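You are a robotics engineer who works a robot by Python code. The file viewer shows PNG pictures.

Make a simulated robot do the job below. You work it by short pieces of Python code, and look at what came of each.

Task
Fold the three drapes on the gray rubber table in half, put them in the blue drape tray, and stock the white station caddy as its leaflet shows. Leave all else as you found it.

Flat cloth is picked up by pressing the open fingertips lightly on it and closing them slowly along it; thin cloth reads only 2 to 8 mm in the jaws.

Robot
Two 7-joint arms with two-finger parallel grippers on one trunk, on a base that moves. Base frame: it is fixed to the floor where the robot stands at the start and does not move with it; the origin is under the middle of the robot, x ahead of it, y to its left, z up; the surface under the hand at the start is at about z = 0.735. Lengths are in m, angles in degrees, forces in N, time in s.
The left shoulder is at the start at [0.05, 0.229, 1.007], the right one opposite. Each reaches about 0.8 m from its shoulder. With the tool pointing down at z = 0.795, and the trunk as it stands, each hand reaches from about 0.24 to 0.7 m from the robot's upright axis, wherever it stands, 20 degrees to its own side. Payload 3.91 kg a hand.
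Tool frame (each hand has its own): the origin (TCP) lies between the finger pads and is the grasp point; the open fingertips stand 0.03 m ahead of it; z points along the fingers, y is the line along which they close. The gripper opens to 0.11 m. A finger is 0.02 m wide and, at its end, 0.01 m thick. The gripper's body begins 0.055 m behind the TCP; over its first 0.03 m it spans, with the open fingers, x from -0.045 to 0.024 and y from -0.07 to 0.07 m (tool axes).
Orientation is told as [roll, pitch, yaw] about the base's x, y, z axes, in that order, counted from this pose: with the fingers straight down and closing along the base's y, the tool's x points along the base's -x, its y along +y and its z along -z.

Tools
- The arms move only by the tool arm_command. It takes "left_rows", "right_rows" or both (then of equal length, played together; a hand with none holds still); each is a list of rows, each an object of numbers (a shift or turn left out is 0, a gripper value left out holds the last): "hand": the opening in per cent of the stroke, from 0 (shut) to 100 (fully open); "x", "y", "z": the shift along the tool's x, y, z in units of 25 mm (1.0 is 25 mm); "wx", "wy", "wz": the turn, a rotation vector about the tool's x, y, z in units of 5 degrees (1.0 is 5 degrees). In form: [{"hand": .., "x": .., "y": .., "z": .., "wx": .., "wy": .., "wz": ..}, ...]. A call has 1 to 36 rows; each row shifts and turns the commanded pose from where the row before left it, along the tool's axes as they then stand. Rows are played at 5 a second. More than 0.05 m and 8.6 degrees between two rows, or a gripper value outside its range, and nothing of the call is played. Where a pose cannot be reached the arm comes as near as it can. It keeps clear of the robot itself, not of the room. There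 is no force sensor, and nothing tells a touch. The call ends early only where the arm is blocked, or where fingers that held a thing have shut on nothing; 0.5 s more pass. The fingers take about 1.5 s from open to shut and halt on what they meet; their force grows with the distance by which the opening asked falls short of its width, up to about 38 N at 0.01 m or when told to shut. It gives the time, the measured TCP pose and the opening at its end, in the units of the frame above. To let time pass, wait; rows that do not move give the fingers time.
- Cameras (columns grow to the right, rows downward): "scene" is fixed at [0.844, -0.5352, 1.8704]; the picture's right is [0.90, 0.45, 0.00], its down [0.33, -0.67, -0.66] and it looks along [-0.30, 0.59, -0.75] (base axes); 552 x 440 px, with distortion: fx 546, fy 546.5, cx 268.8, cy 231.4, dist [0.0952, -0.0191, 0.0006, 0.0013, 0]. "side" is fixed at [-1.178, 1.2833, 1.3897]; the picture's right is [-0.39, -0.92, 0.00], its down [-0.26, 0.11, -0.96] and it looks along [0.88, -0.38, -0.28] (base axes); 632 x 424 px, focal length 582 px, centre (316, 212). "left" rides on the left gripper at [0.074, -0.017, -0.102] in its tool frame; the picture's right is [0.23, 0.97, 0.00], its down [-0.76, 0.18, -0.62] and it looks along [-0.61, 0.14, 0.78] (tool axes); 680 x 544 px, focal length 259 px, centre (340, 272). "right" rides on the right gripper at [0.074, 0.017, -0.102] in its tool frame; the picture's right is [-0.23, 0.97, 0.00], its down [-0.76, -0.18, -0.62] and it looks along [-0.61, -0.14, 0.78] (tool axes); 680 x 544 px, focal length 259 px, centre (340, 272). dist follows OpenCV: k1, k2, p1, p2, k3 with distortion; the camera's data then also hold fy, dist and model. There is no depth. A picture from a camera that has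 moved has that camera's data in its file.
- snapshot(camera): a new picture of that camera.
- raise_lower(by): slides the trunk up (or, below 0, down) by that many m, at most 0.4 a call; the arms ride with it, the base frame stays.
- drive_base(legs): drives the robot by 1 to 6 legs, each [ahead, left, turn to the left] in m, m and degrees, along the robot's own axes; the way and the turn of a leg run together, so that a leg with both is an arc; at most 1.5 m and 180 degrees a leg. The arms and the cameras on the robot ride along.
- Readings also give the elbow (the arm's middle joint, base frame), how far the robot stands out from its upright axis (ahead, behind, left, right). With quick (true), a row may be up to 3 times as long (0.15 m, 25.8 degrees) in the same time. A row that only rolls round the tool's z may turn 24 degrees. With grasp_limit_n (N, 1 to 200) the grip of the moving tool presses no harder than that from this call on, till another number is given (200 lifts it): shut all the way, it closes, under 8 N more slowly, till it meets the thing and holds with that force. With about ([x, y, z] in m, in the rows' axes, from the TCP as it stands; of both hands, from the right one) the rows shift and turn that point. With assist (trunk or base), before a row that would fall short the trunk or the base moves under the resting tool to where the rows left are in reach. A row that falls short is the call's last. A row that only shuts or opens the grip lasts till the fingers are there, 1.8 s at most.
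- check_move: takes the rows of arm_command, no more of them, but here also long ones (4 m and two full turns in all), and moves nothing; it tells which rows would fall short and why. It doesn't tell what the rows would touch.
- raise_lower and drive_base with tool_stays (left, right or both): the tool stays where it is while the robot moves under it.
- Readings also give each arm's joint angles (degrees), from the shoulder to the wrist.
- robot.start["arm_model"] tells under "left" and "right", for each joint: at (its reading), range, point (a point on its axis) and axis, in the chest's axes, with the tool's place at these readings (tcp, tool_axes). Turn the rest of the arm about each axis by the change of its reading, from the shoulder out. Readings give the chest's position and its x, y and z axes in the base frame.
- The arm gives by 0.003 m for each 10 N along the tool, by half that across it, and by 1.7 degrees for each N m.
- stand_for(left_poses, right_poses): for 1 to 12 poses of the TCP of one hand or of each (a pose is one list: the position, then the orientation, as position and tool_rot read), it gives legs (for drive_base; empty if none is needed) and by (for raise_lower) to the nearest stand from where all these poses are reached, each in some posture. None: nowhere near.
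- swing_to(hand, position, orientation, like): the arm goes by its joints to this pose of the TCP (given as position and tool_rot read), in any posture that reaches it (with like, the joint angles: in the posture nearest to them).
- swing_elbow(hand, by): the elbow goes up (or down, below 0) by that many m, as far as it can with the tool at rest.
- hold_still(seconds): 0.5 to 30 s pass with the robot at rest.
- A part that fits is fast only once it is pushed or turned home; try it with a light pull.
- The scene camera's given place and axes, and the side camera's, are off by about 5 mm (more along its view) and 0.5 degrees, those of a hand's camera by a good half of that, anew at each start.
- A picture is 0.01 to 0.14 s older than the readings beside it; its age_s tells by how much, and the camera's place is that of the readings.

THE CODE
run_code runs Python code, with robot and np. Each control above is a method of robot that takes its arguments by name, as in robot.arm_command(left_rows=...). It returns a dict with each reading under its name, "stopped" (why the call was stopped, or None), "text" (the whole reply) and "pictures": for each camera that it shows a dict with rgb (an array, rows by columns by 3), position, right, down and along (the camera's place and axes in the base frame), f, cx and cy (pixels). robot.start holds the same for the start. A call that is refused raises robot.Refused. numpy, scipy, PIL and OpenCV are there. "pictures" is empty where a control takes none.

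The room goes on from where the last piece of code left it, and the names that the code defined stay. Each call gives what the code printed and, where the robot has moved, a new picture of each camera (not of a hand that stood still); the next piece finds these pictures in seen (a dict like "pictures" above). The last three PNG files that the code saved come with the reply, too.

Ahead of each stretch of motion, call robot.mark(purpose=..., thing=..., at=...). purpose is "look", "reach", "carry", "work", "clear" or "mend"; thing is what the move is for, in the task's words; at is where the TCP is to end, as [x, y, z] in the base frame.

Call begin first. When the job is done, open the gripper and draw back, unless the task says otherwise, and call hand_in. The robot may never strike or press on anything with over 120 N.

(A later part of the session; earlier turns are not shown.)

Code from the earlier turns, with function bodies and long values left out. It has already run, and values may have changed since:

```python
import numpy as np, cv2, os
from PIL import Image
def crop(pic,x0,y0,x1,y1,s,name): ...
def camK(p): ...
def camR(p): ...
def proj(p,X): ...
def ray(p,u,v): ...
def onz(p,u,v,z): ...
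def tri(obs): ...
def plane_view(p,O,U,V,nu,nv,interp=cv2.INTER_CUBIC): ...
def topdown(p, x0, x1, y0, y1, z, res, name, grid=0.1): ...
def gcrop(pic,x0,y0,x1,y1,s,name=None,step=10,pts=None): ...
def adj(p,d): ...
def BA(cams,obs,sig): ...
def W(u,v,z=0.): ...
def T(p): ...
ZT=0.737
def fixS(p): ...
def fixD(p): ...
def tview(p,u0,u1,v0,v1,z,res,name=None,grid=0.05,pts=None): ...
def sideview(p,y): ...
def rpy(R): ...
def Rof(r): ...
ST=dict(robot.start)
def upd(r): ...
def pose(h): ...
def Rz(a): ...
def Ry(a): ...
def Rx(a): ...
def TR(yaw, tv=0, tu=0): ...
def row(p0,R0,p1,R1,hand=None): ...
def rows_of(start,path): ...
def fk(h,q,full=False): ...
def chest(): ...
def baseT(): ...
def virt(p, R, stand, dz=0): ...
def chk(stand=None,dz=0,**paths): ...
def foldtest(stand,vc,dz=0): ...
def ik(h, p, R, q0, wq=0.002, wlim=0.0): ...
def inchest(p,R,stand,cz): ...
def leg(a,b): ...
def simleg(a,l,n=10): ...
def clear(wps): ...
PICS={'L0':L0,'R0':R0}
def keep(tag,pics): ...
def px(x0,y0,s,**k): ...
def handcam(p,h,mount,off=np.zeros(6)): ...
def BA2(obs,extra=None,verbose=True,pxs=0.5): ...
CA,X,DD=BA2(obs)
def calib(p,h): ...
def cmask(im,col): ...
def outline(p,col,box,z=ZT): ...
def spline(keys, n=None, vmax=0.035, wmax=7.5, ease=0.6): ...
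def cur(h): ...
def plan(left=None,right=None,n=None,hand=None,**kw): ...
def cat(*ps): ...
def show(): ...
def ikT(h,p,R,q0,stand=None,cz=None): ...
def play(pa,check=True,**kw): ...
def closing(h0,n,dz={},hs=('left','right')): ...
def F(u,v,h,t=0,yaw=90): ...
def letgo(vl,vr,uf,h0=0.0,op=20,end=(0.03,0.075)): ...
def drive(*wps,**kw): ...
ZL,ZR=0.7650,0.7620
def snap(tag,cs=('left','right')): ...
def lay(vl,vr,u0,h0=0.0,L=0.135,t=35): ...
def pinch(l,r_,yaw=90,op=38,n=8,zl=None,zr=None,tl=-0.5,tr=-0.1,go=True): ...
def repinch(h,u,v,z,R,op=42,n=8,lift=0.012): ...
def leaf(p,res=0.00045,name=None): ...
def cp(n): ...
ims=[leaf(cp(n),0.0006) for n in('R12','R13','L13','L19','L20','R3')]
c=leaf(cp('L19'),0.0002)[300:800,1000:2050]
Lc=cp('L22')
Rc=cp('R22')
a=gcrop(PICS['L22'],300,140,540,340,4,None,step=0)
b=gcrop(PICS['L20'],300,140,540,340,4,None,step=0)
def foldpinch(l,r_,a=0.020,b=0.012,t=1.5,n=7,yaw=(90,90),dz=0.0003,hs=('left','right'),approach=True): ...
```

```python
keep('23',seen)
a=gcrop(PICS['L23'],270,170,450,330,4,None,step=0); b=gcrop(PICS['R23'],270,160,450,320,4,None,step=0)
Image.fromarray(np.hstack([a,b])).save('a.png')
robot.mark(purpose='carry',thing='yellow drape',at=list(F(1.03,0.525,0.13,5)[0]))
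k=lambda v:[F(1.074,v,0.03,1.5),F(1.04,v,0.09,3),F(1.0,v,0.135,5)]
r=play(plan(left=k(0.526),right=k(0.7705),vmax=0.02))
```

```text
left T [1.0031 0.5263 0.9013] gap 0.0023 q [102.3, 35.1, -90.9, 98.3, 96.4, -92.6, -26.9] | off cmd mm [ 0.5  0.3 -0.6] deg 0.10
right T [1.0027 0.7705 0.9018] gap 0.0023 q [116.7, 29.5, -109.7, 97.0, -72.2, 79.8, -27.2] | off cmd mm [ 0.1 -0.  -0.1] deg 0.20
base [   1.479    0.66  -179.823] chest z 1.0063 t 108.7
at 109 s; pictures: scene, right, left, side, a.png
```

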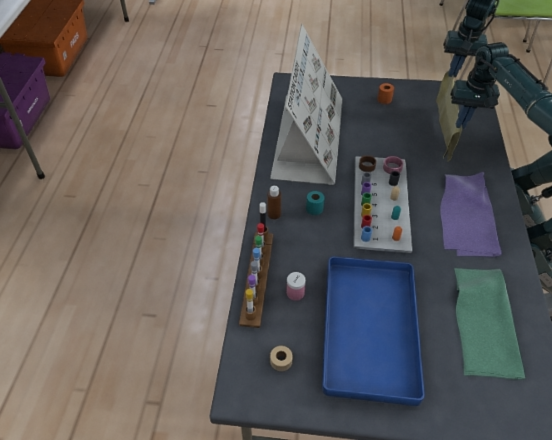

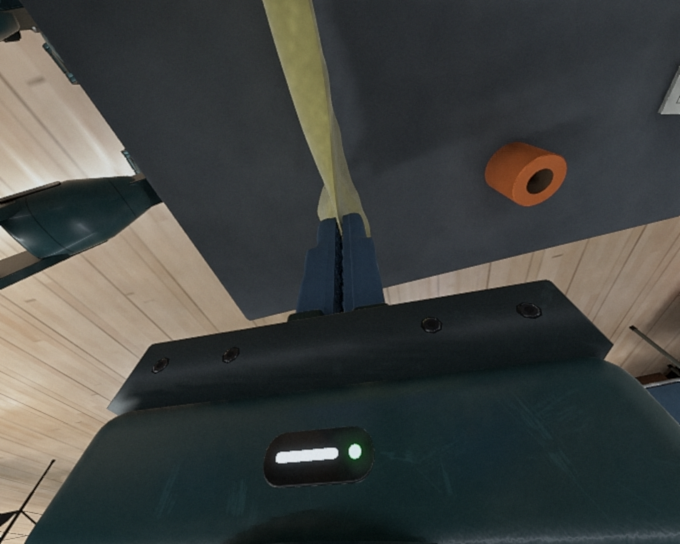

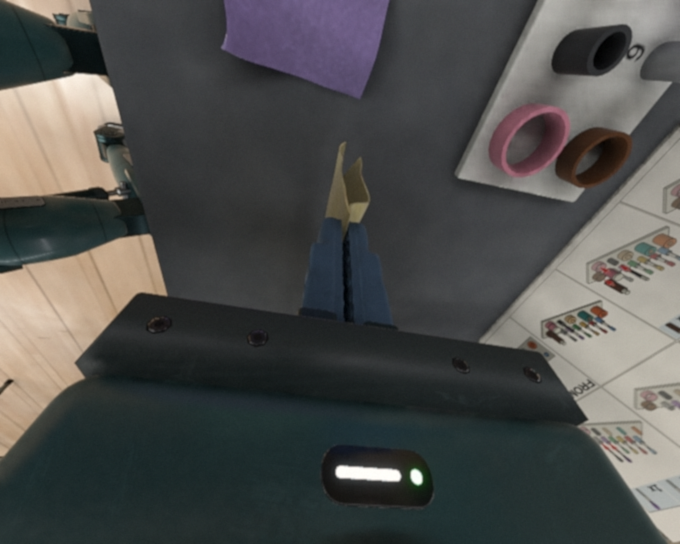

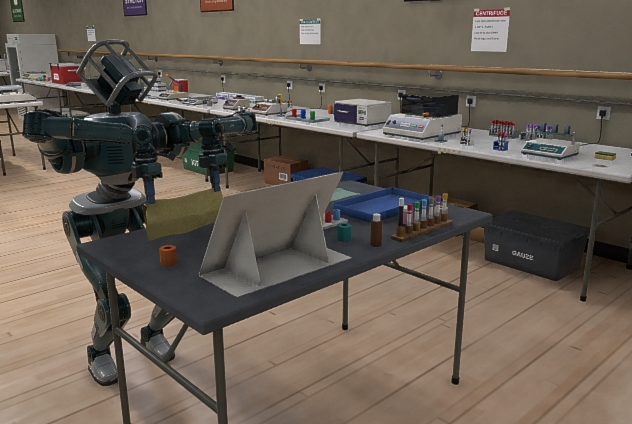

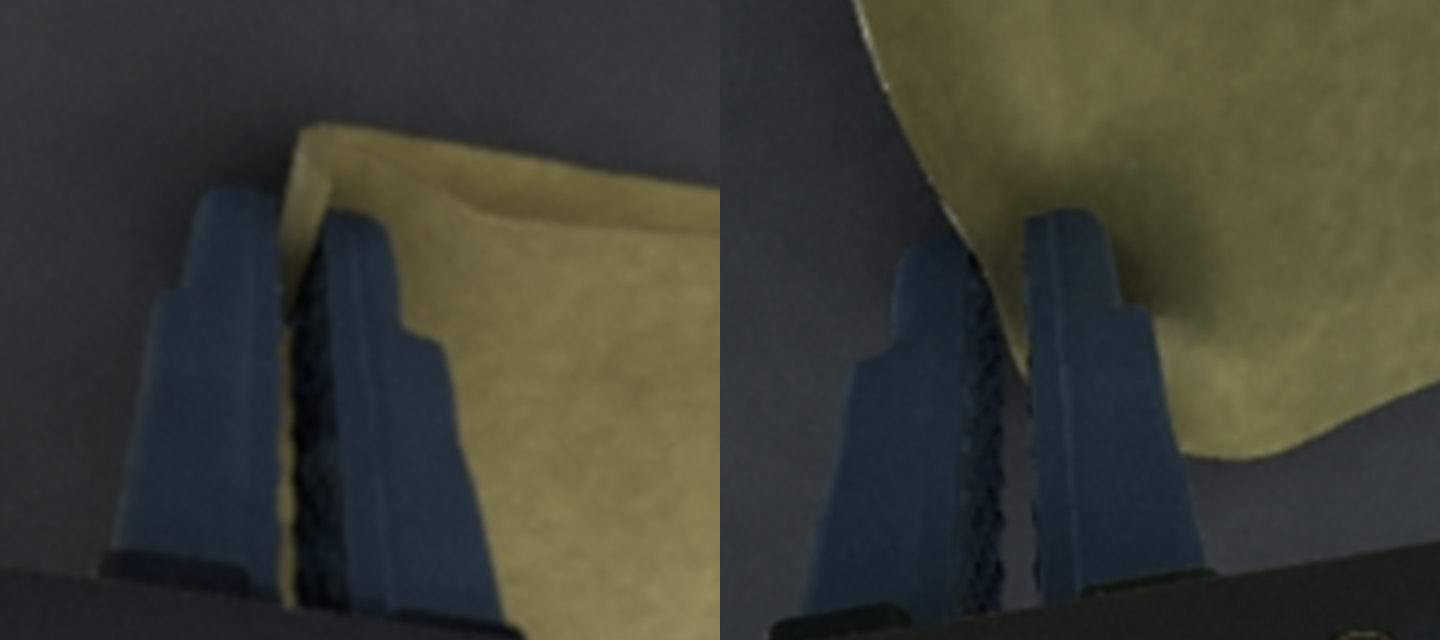

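```python
keep('24',seen)
for z in(0.772,):
    a=tview(fixS(PICS['S22']),0.63,0.91,-0.3,0.15,z,0.0006,grid=0.025); b=tview(cp('L7'),0.63,0.91,-0.3,0.15,z,0.0006,grid=0.025); c=tview(cp('R7'),0.63,0.91,-0.3,0.15,z,0.0006,grid=0.025)
    Image.fromarray(np.hstack([a,b,c])).save('a.png')
a=gcrop(PICS['D24'],130,175,240,255,7,None,step=0); b=gcrop(PICS['S24'],420,55,500,170,4.87,None,step=0)
Image.fromarray(np.hstack([a,b[:560]])).save('b.png')
```

```text
at 109 s; pictures: a.png, b.png
```

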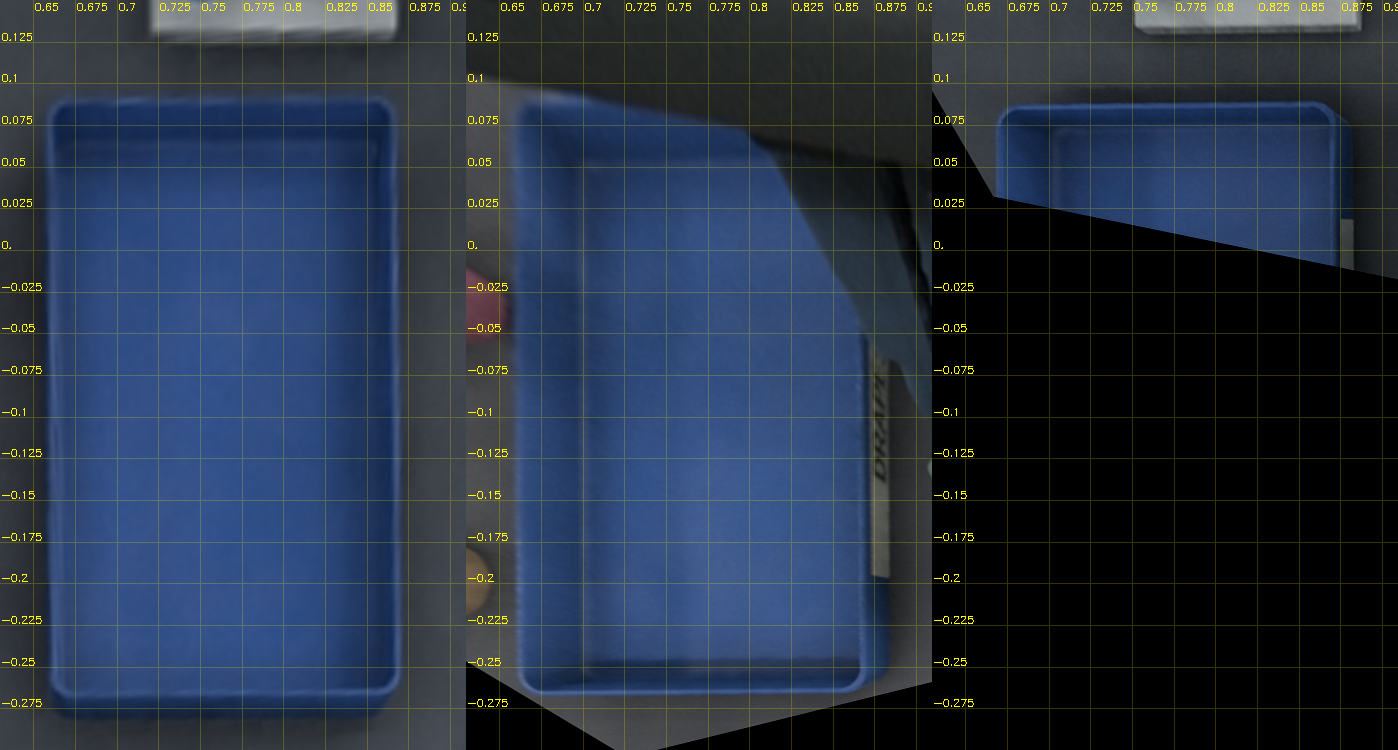

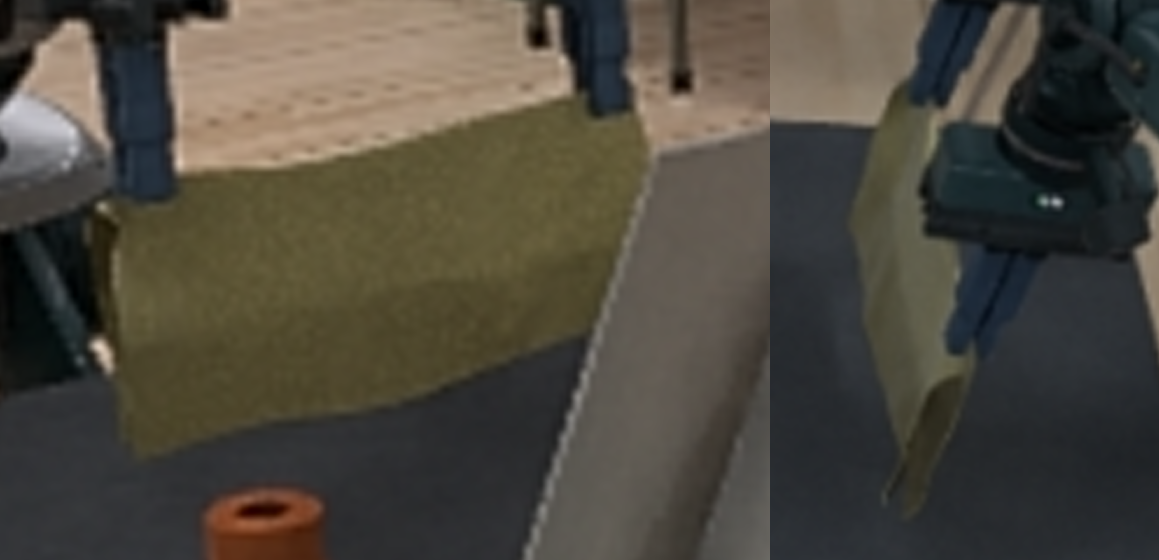

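```python
stand=(1.38,0.02,180)
for u,hh,t in[(0.69,0.14,28),(0.75,0.07,28),(0.81,0.016,28)]:
    for h,v in(('left',-0.212),('right',0.0325)):
        q,e,el=ikT(h,*F(u,v,hh,t),ST[h+'_joint angles'],stand); print(h,q.round(0),round(e,2),el.round(2))
robot.mark(purpose='carry',thing='yellow drape',at=list(F(0.69,-0.212,0.14,28)[0]))
r=play(plan(left=[F(0.97,0.526,0.19,12)],right=[F(0.97,0.7705,0.19,12)],vmax=0.022))
r=drive(stand)
```

```text
left [ 99.  31. -95.  63.  82. -70. -56.] 0.01 [0.32 0.37 0.04]
right [ 106.   -2. -113.   43.  -82.   66.  -44.] 0.03 [ 0.35 -0.2   0.08]
left [ 94.  42. -97.  85.  73. -66. -42.] 0.01 [0.29 0.42 0.02]
right [ 105.    6. -116.   70.  -93.   60.  -23.] 0.01 [ 0.35 -0.24  0.07]
left [  89.   49. -100.  100.   63.  -64.  -31.] 0.01 [ 0.27  0.45 -0.01]
right [ 102.   10. -117.   86. -106.   60.   -6.] 0.01 [ 0.35 -0.27  0.05]
left T [0.9762 0.5265 0.9566] gap 0.0023 q [108.0, 33.5, -89.7, 93.8, 95.2, -93.2, -29.6] | off cmd mm [-0.   0.5  0.3] deg 0.10
right T [0.9762 0.7705 0.956 ] gap 0.0023 q [121.8, 28.4, -108.7, 92.7, -72.7, 80.5, -29.8] | off cmd mm [-0.1  0.  -0.3] deg 0.24
base [   1.479    0.661 -179.823] chest z 1.0064 t 111.2
left T [ 0.8777 -0.1323  0.9555] gap 0.0023 q [107.9, 33.5, -89.7, 93.9, 95.2, -93.2, -29.6]
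right T [0.877  0.1128 0.9563] gap 0.0023 q [121.8, 28.4, -108.7, 92.6, -72.7, 80.6, -29.8]
base [ 1.38000e+00  3.00000e-03 -1.79737e+02] chest z 1.0063 t 117.6
at 118 s; pictures: scene, right, left, side
```

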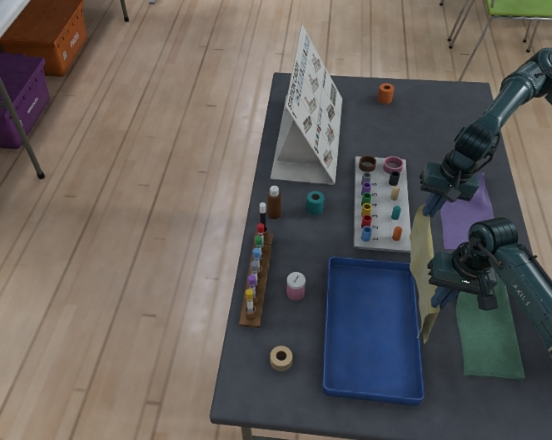

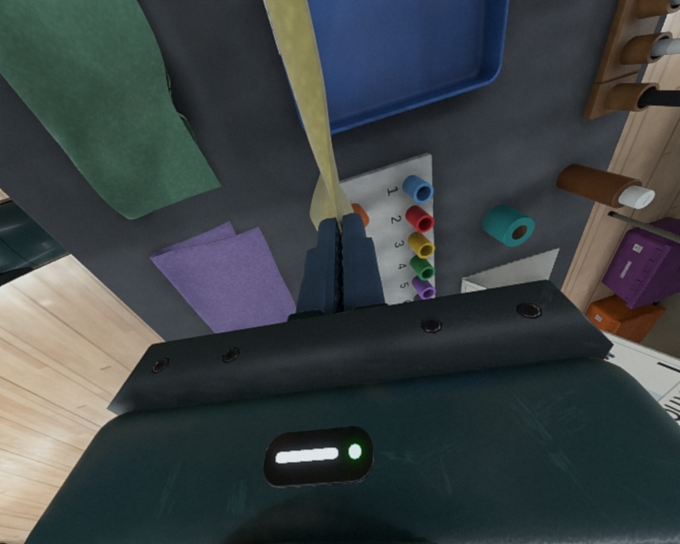

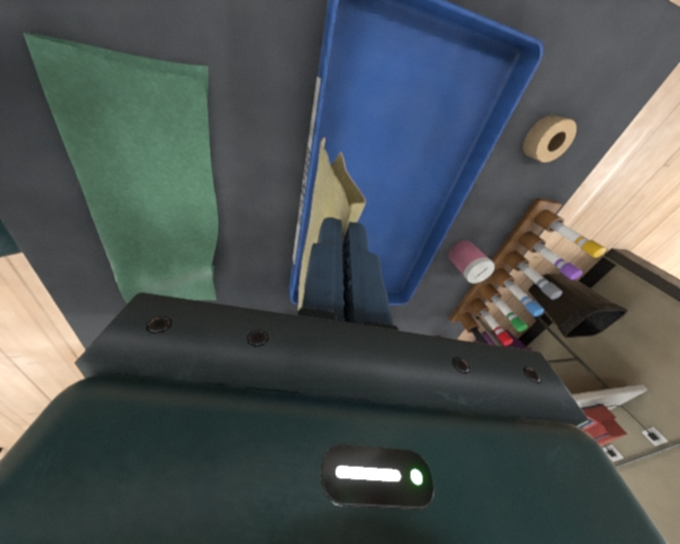

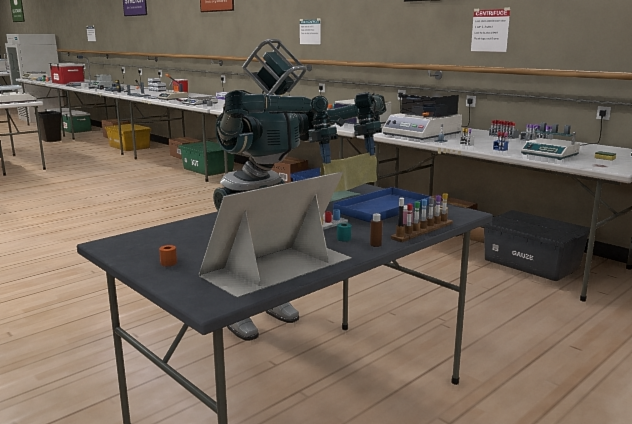

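```python
keep('25',seen)
VL,VR=-0.2125,0.032
robot.mark(purpose='carry',thing='yellow drape',at=list(F(0.813,VL,0.016,28)[0]))
k=lambda v,dv:[F(0.78,v+dv*0.25,0.185,20),F(0.705,v,0.17,25),F(0.685,v,0.14,26)]
r=play(plan(left=k(VL,0.08),right=k(VR,0.08),vmax=0.02))
o=snap('26',('left','right','scene'))
Image.fromarray(np.hstack([o['right']['rgb'],o['left']['rgb']])).save('b.png')
```

```text
left T [ 0.6985 -0.2114  0.9042] gap 0.0023 q [98.0, 26.6, -91.6, 57.6, 81.4, -73.2, -57.8] | off cmd mm [0.4 1.1 0.2] deg 0.10
right T [0.699  0.0322 0.9039] gap 0.0023 q [104.2, -1.0, -109.7, 40.6, -83.1, 68.4, -47.6] | off cmd mm [ 0.8  0.2 -0.1] deg 0.25
base [ 1.38100e+00  3.00000e-03 -1.79737e+02] chest z 1.0055 t 121.8
at 123 s; pictures: scene, right, left, side, b.png
```

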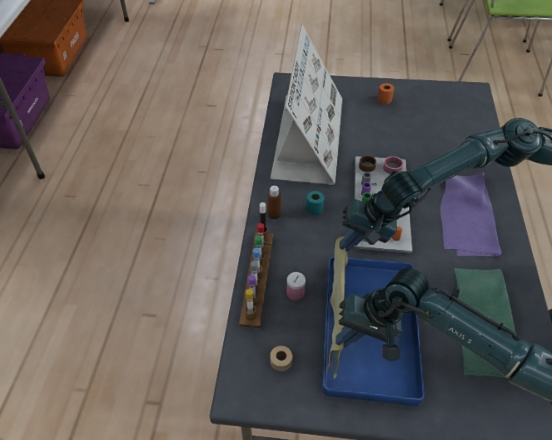

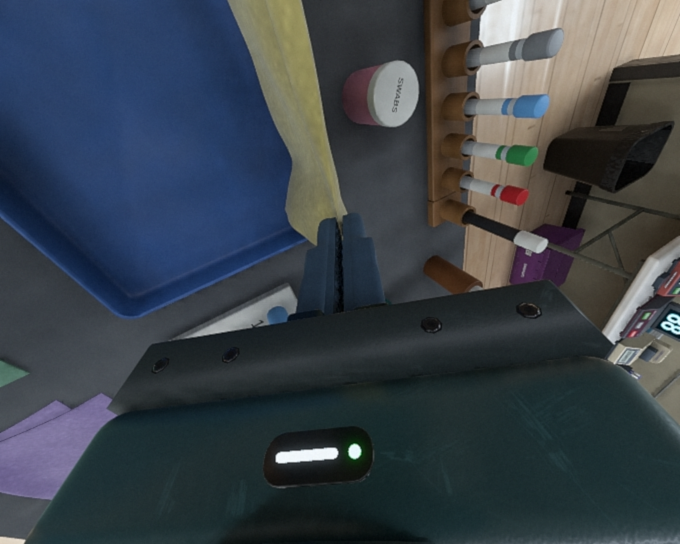

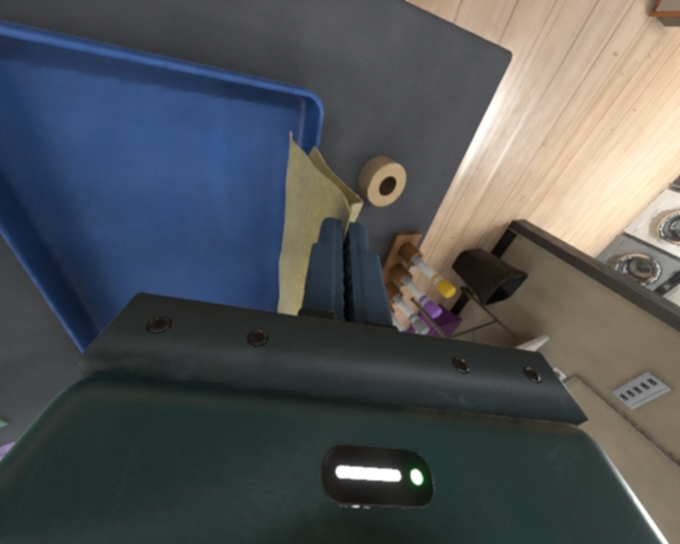

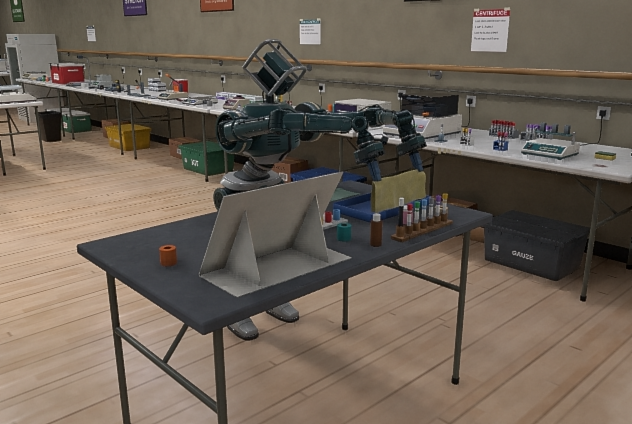

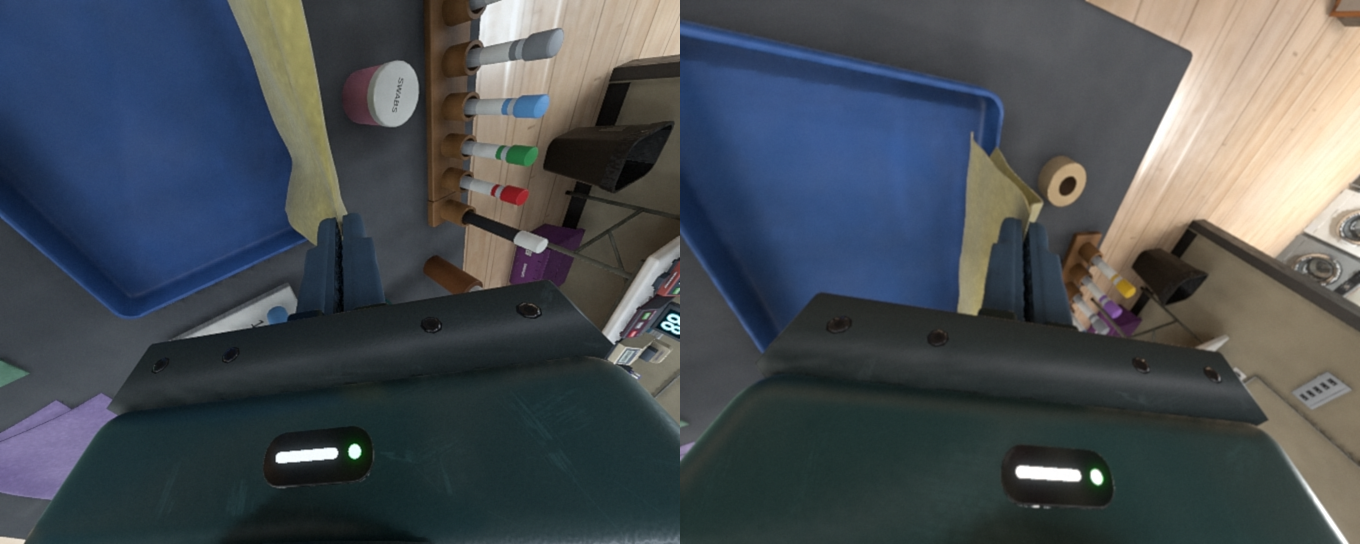

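```python
def laytray(vl,vr,h0=0.003,uf=0.813):
    k=lambda v:[F(0.698,v,h0+0.115,26),F(0.735,v,h0+0.088,27),F(0.778,v,h0+0.05,28),F(uf,v,h0+0.013,28)]
    return plan(left=k(vl),right=k(vr),vmax=0.015,wmax=5)
def letgotray(vl,vr,h0=0.003,uf=0.813,op=16,end=(0.88,0.10)):
    k=lambda v:[F(uf+0.012,v,h0+0.027,22),F(uf+0.022,v,h0+0.052,12),F(end[0],v,end[1],3)]
    a={h:[(*cur(h),op)] for h in('left','right')}
    return cat(a,plan(left=k(vl),right=k(vr),vmax=0.02,wmax=5.5))
robot.mark(purpose='carry',thing='yellow drape',at=list(F(0.813,VL,0.016,28)[0]))
r=play(laytray(VL,VR))
o=snap('27',('left','right'))
Image.fromarray(np.hstack([o['right']['rgb'],o['left']['rgb']])).save('b.png')
robot.mark(purpose='clear',thing='yellow drape',at=list(F(0.88,VL,0.10,3)[0]))
r=play(letgotray(VL,VR))
o=snap('28',('scene',))
tview(fixS(o['scene']),0.63,0.91,-0.3,0.15,ZT+0.004,0.0005,'a.png')
```

```text
left T [ 0.8275 -0.2115  0.7805] gap 0.0023 q [90.4, 46.8, -100.9, 101.1, 63.0, -64.4, -27.6] | off cmd mm [0.4 1.  1. ] deg 0.30
right T [0.828  0.0324 0.7796] gap 0.0023 q [106.1, 11.8, -122.2, 89.5, -103.9, 56.0, -4.3] | off cmd mm [0.9 0.4 0.1] deg 0.24
base [ 1.38100e+00  3.00000e-03 -1.79737e+02] chest z 1.0055 t 126.2
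left T [ 0.8817 -0.2119  0.8679] gap 0.0175 q [99.6, 44.2, -94.0, 94.8, 94.5, -90.3, -40.0] | off cmd mm [0.1 0.6 0.9] deg 0.37
right T [0.8824 0.0324 0.8671] gap 0.0171 q [111.0, 14.2, -110.3, 83.4, -70.6, 76.9, -26.0] | off cmd mm [0.8 0.4 0.1] deg 0.33
base [ 1.38000e+00  3.00000e-03 -1.79737e+02] chest z 1.0061 t 128.7
at 129 s; pictures: scene, right, left, side, b.png, a.png
```

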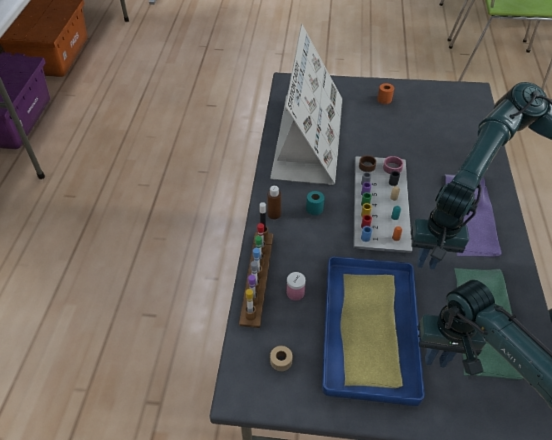

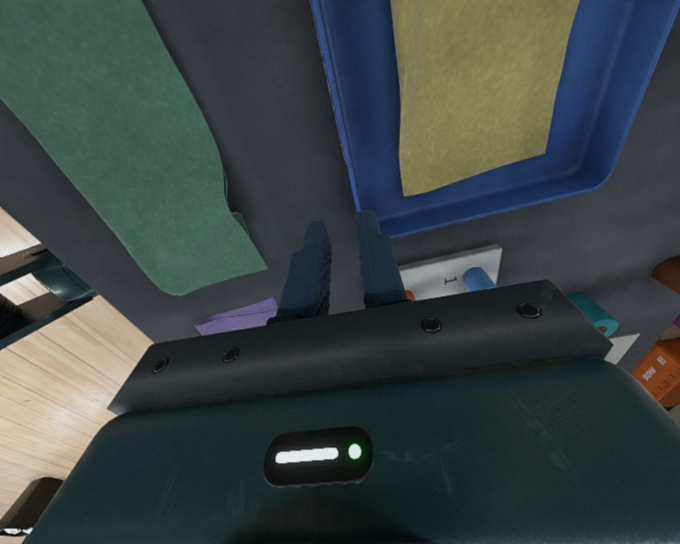

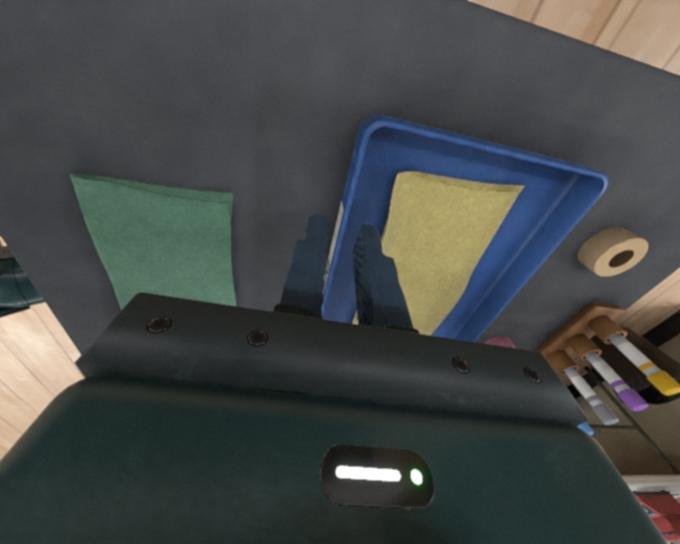

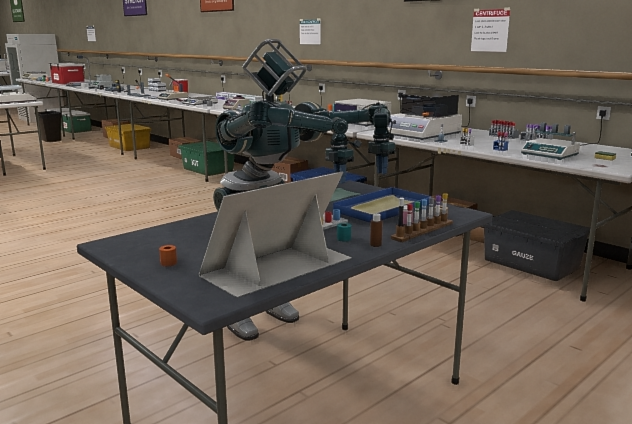

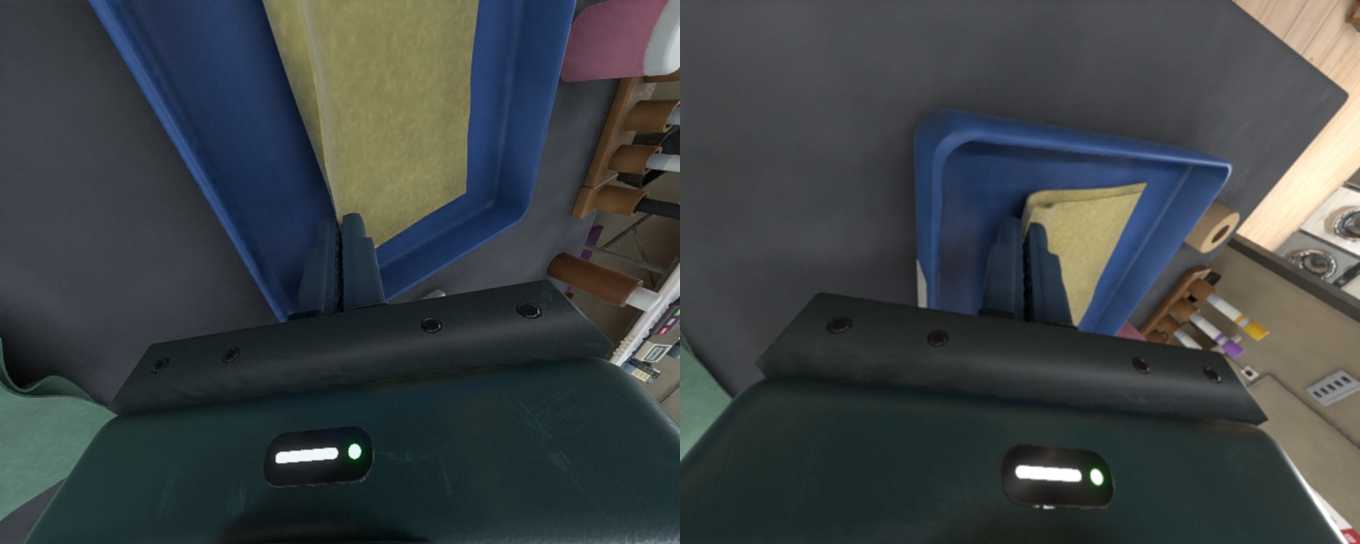

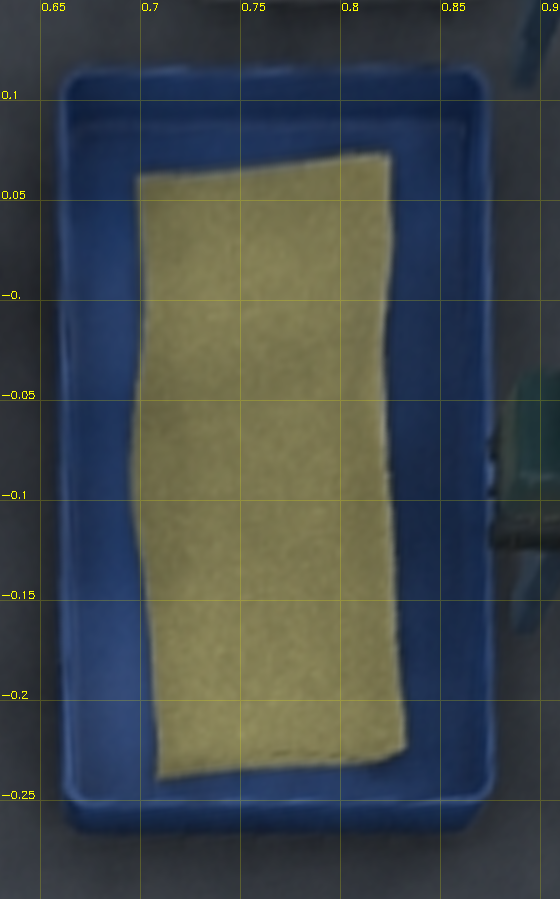

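```python
keep('29',seen)
a=tview(cp('L29'),0.94,1.14,-0.21,-0.06,0.738,0.0003,grid=0.025); b=tview(cp('R29'),0.94,1.14,0.0,0.15,0.736,0.0003,grid=0.025)
c=tview(cp('L9'),0.94,1.14,-0.21,-0.06,0.738,0.0003,grid=0.025); d=tview(cp('R9'),0.94,1.14,0.0,0.15,0.736,0.0003,grid=0.025)
Image.fromarray(np.hstack([np.vstack([b,a]),np.vstack([d,c])])).save('a.png')
for h,v in(('left',-0.1545),('right',0.091)):
    for u,z in((1.09,0.80),(1.078,0.765)):
        q,e,el=ikT(h,W(u,v,z),TR(90,1.5),ST[h+'_joint angles']); print(h,q.round(0),round(e,2),el.round(2))
```

```text
left [ 93.  50. -97. 140.  86. -85.  -1.] 0.01 [0.26 0.46 0.01]
left [  88.   50. -100.  136.   79.  -83.   -3.] 0.01 [ 0.27  0.45 -0.01]
right [ 112.   30. -115.  134.  -86.   67.   10.] 0.02 [ 0.31 -0.37  0.1 ]
right [ 107.   29. -118.  131.  -93.   66.   10.] 0.02 [ 0.32 -0.36  0.07]
at 129 s; pictures: a.png
```

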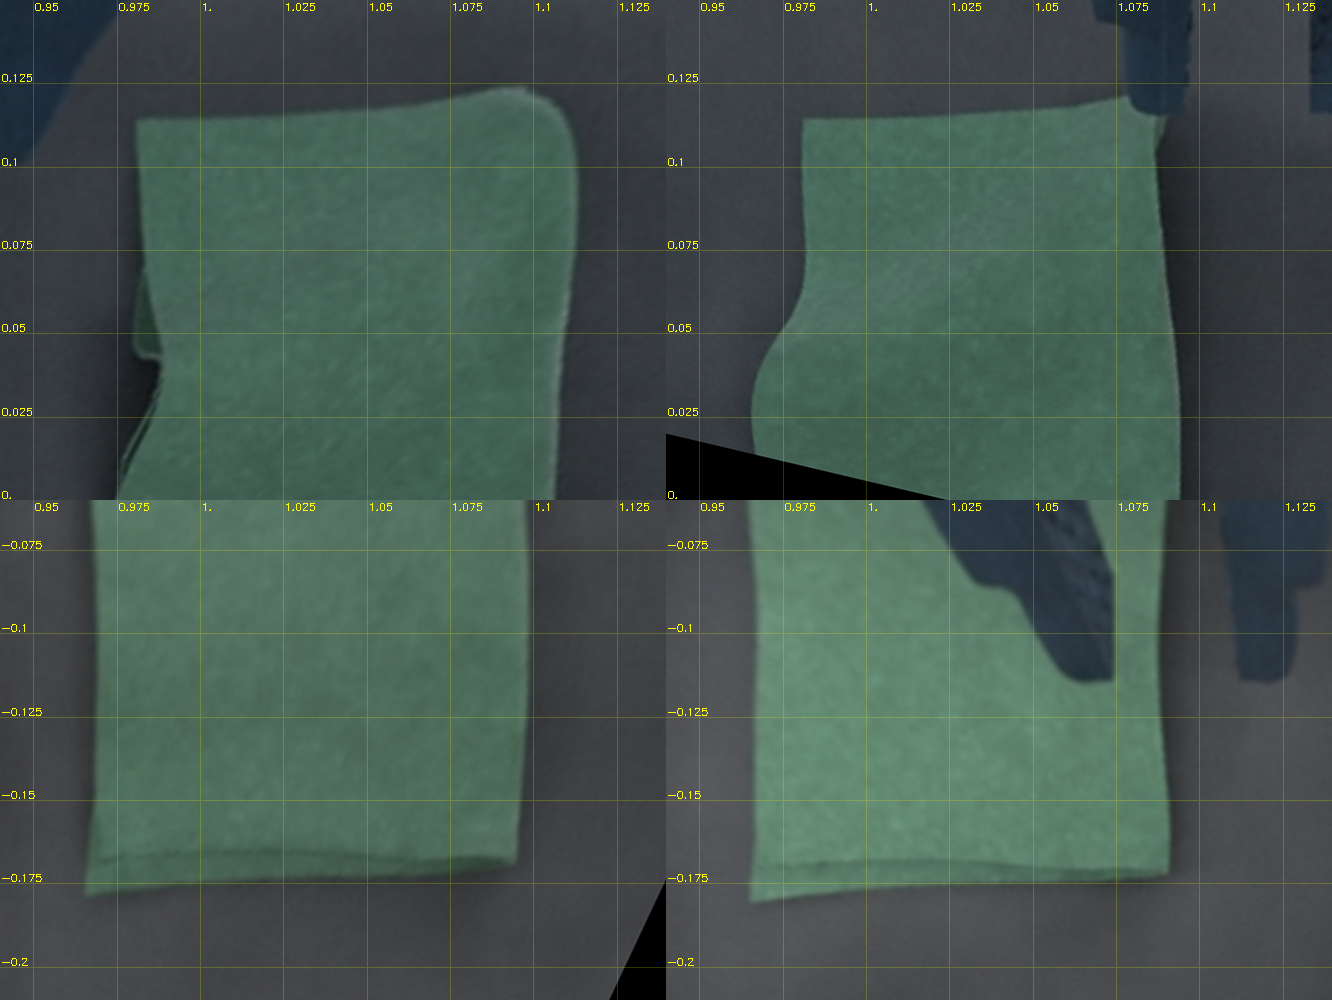

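```python
robot.mark(purpose='reach',thing='green drape',at=list(W(1.075,-0.153,ZL)))
r=play(foldpinch((1.093,-0.1535),(1.0875,0.092),a=0.020,b=0.013))
```

```text
left T [ 1.0787 -0.1529  0.7686] gap 0.0068 q [91.0, 48.9, -102.3, 136.1, 81.0, -81.5, -2.5] | off cmd mm [3.4 0.6 3.3] deg 0.41
right T [1.0728 0.0925 0.7665] gap 0.0087 q [111.3, 27.1, -121.9, 130.2, -90.1, 61.5, 8.3] | off cmd mm [3.  0.5 4.2] deg 0.28
base [ 1.38200e+00  3.00000e-03 -1.79737e+02] chest z 1.0055 t 139.4
at 139 s; pictures: scene, right, left, side
```

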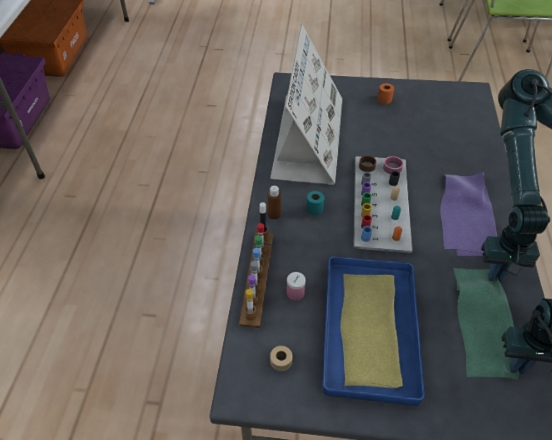

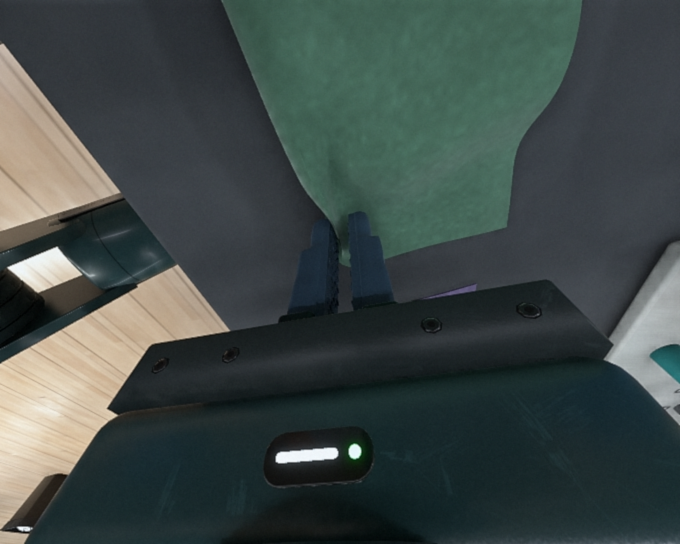

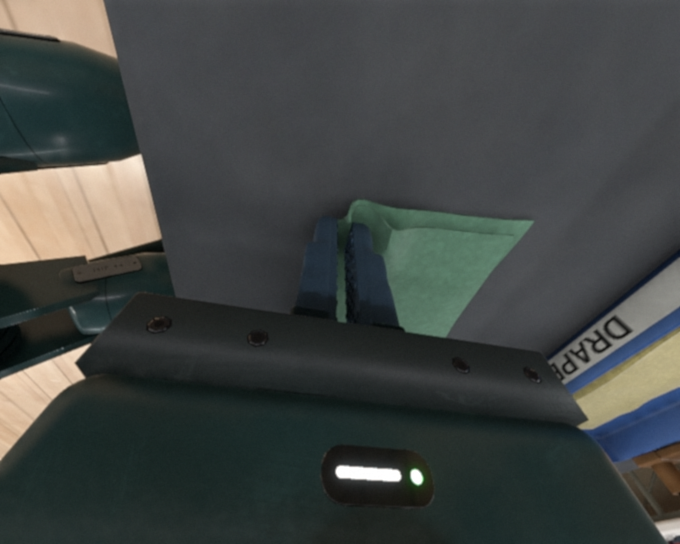

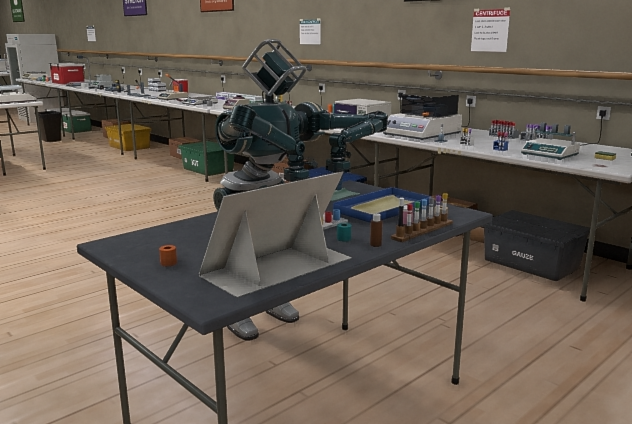

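```python
keep('30',seen)
robot.mark(purpose='carry',thing='green drape',at=list(F(0.813,VL,0.02,28)[0]))
k=lambda v:[F(1.07,v,0.03,1.5),F(1.03,v,0.105,4),F(0.96,v-0.02,0.185,10)]
r=play(plan(left=k(-0.153),right=k(0.0925),vmax=0.02))
```

```text
left T [ 0.9662 -0.1725  0.9525] gap 0.0019 q [110.2, 47.4, -88.0, 115.0, 100.2, -95.6, -22.1] | off cmd mm [1.  0.5 1. ] deg 0.17
right T [0.9655 0.0729 0.9509] gap 0.0023 q [126.0, 27.2, -106.6, 108.2, -69.0, 79.5, -14.0] | off cmd mm [ 0.3  0.4 -0.6] deg 0.14
base [ 1.38000e+00  3.00000e-03 -1.79737e+02] chest z 1.0069 t 143.0
at 143 s; pictures: scene, right, left, side
```

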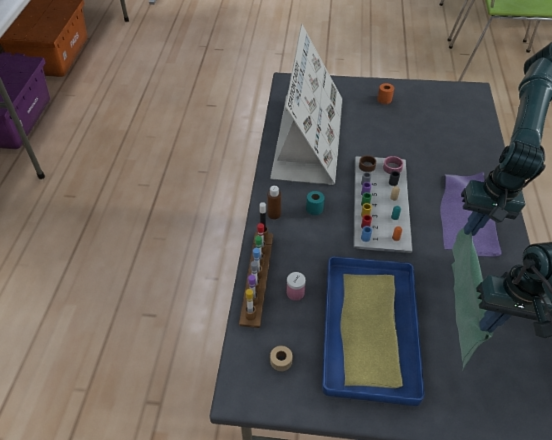

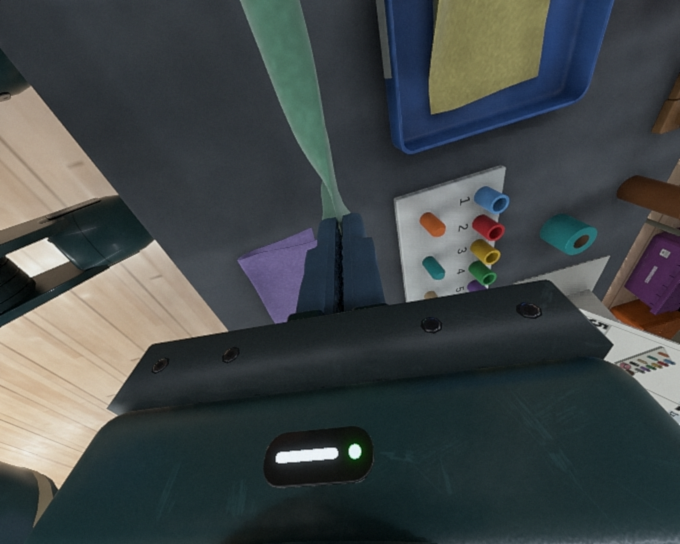

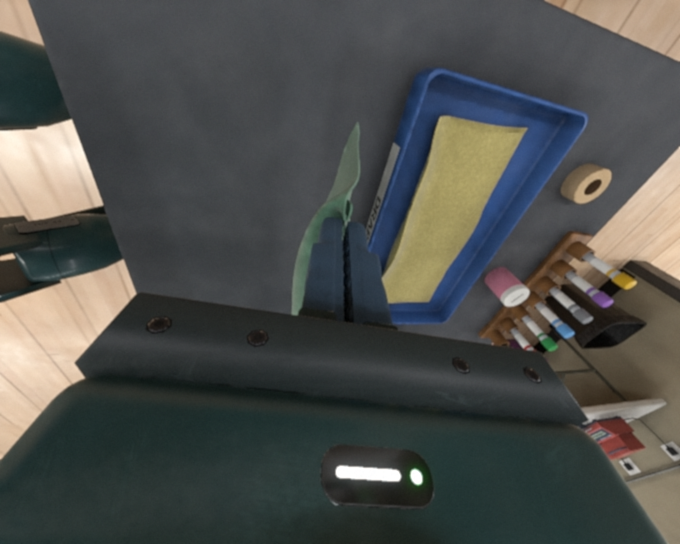

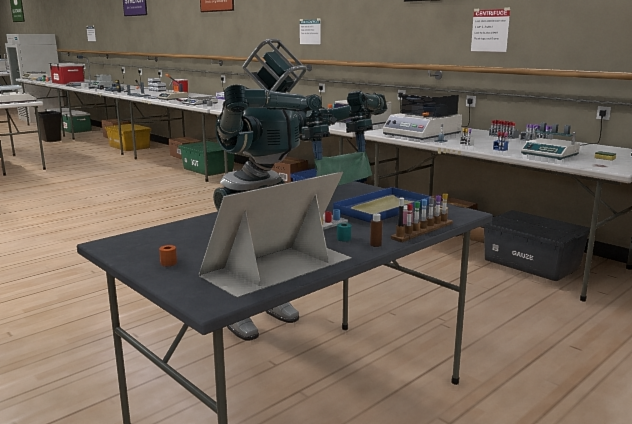

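```python
keep('31',seen)
a=gcrop(PICS['L31'],280,100,400,260,5,None,step=0); b=gcrop(PICS['S31'],430,215,530,375,5,None,step=0)
Image.fromarray(np.hstack([a,b])).save('a.png')
gcrop(PICS['D31'],300,135,390,205,10,'b.png',step=0)
print([T(x) for x in [tri([(cp('L31'),358,122),(fixS(PICS['S31']),463.5,368.5)])[0]]])
```

```text
[array([ 0.93942766, -0.21613291,  0.82998392])]
at 143 s; pictures: a.png, b.png
```

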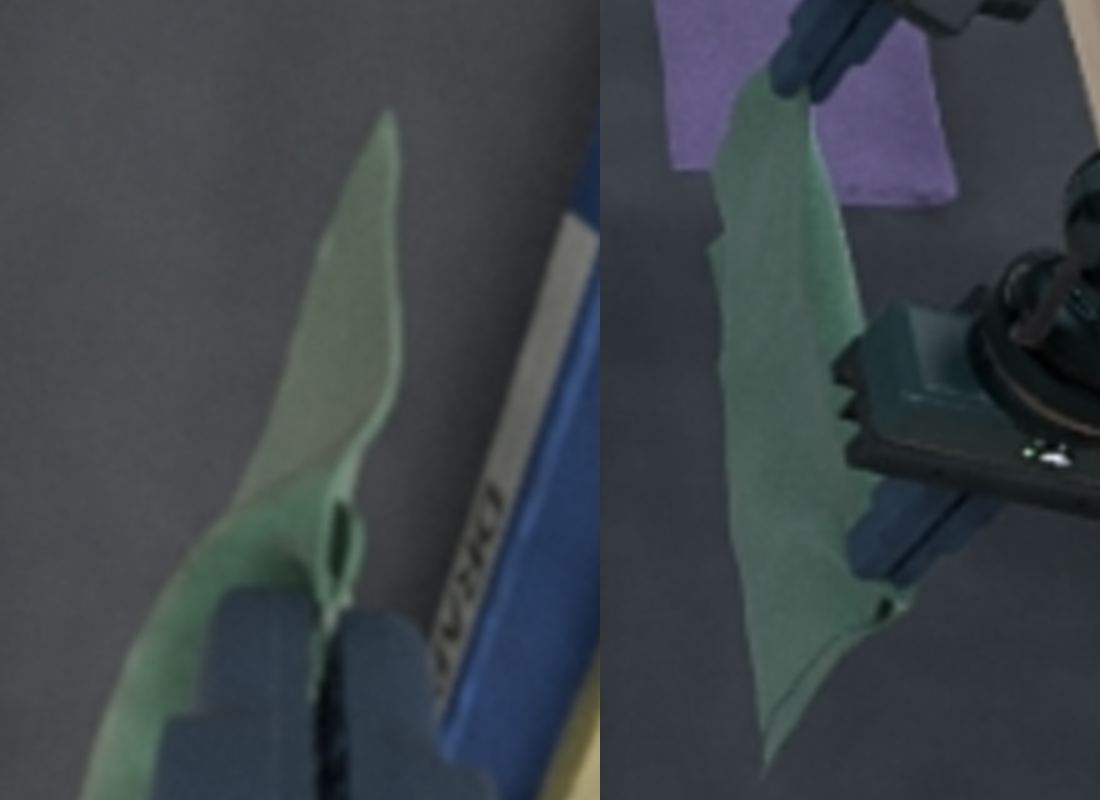

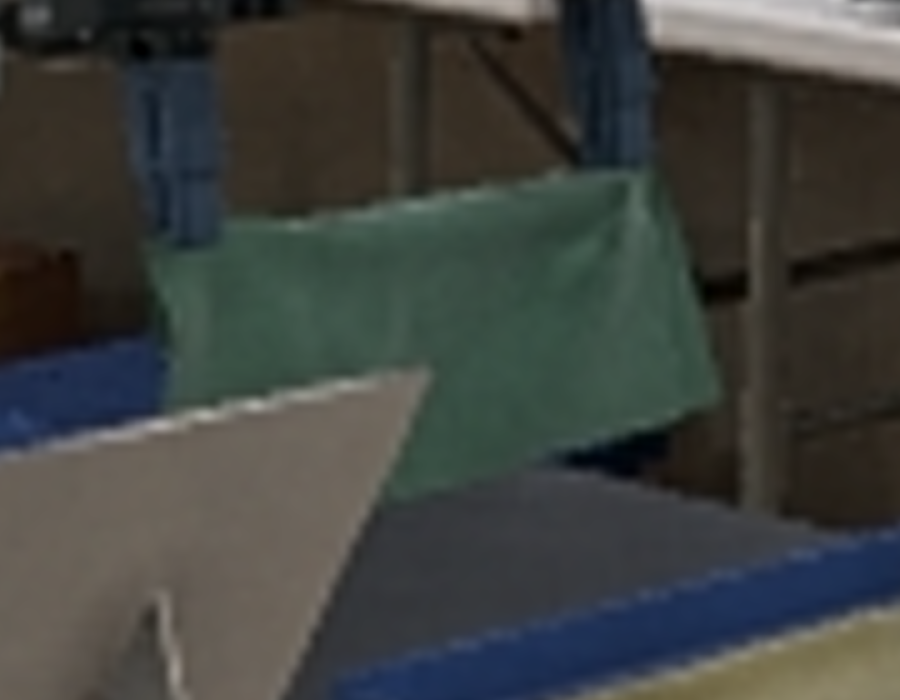

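```python
VL,VR=-0.2115,0.034
robot.mark(purpose='carry',thing='green drape',at=list(F(0.812,VL,0.023,28)[0]))
k=lambda v,dv:[F(0.83,v+dv*0.3,0.195,18),F(0.715,v,0.172,25),F(0.692,v,0.14,26)]
r=play(plan(left=k(VL,0.04),right=k(VR,0.04),vmax=0.022))
o=snap('32',('left','right','scene','side'))
def laytray(vl,vr,h0=0.003,uf=0.813):
    k=lambda v:[F(0.703,v,h0+0.108,26),F(0.737,v,h0+0.083,27),F(0.778,v,h0+0.047,28),F(uf,v,h0+0.013,28)]
    return plan(left=k(vl),right=k(vr),vmax=0.015,wmax=5)
r=play(laytray(VL,VR,h0=0.010,uf=0.812))
o2=snap('33',('left','right'))
Image.fromarray(np.vstack([np.hstack([o['right']['rgb'],o['left']['rgb']]),np.hstack([o2['right']['rgb'],o2['left']['rgb']])])).save('b.png')
```

```text
left T [ 0.7051 -0.2109  0.9043] gap 0.0019 q [98.0, 27.9, -91.4, 60.3, 81.0, -73.5, -56.4] | off cmd mm [-0.1  0.6  0.3] deg 0.22
right T [0.7057 0.0346 0.9032] gap 0.0023 q [105.7, 0.7, -111.9, 44.8, -81.6, 67.3, -45.5] | off cmd mm [ 0.5  0.6 -0.8] deg 0.10
base [ 1.38000e+00  3.00000e-03 -1.79737e+02] chest z 1.006 t 148.8
left T [ 0.8262 -0.2111  0.7871] gap 0.0019 q [90.4, 46.6, -99.9, 100.8, 63.9, -65.3, -28.6] | off cmd mm [0.1 0.4 0.6] deg 0.14
right T [0.8264 0.0346 0.786 ] gap 0.0023 q [107.8, 11.4, -123.7, 89.6, -102.1, 54.8, -4.6] | off cmd mm [ 0.4  0.6 -0.5] deg 0.22
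base [ 1.38000e+00  3.00000e-03 -1.79737e+02] chest z 1.0067 t 153.4
at 153 s; pictures: scene, right, left, side, b.png
```

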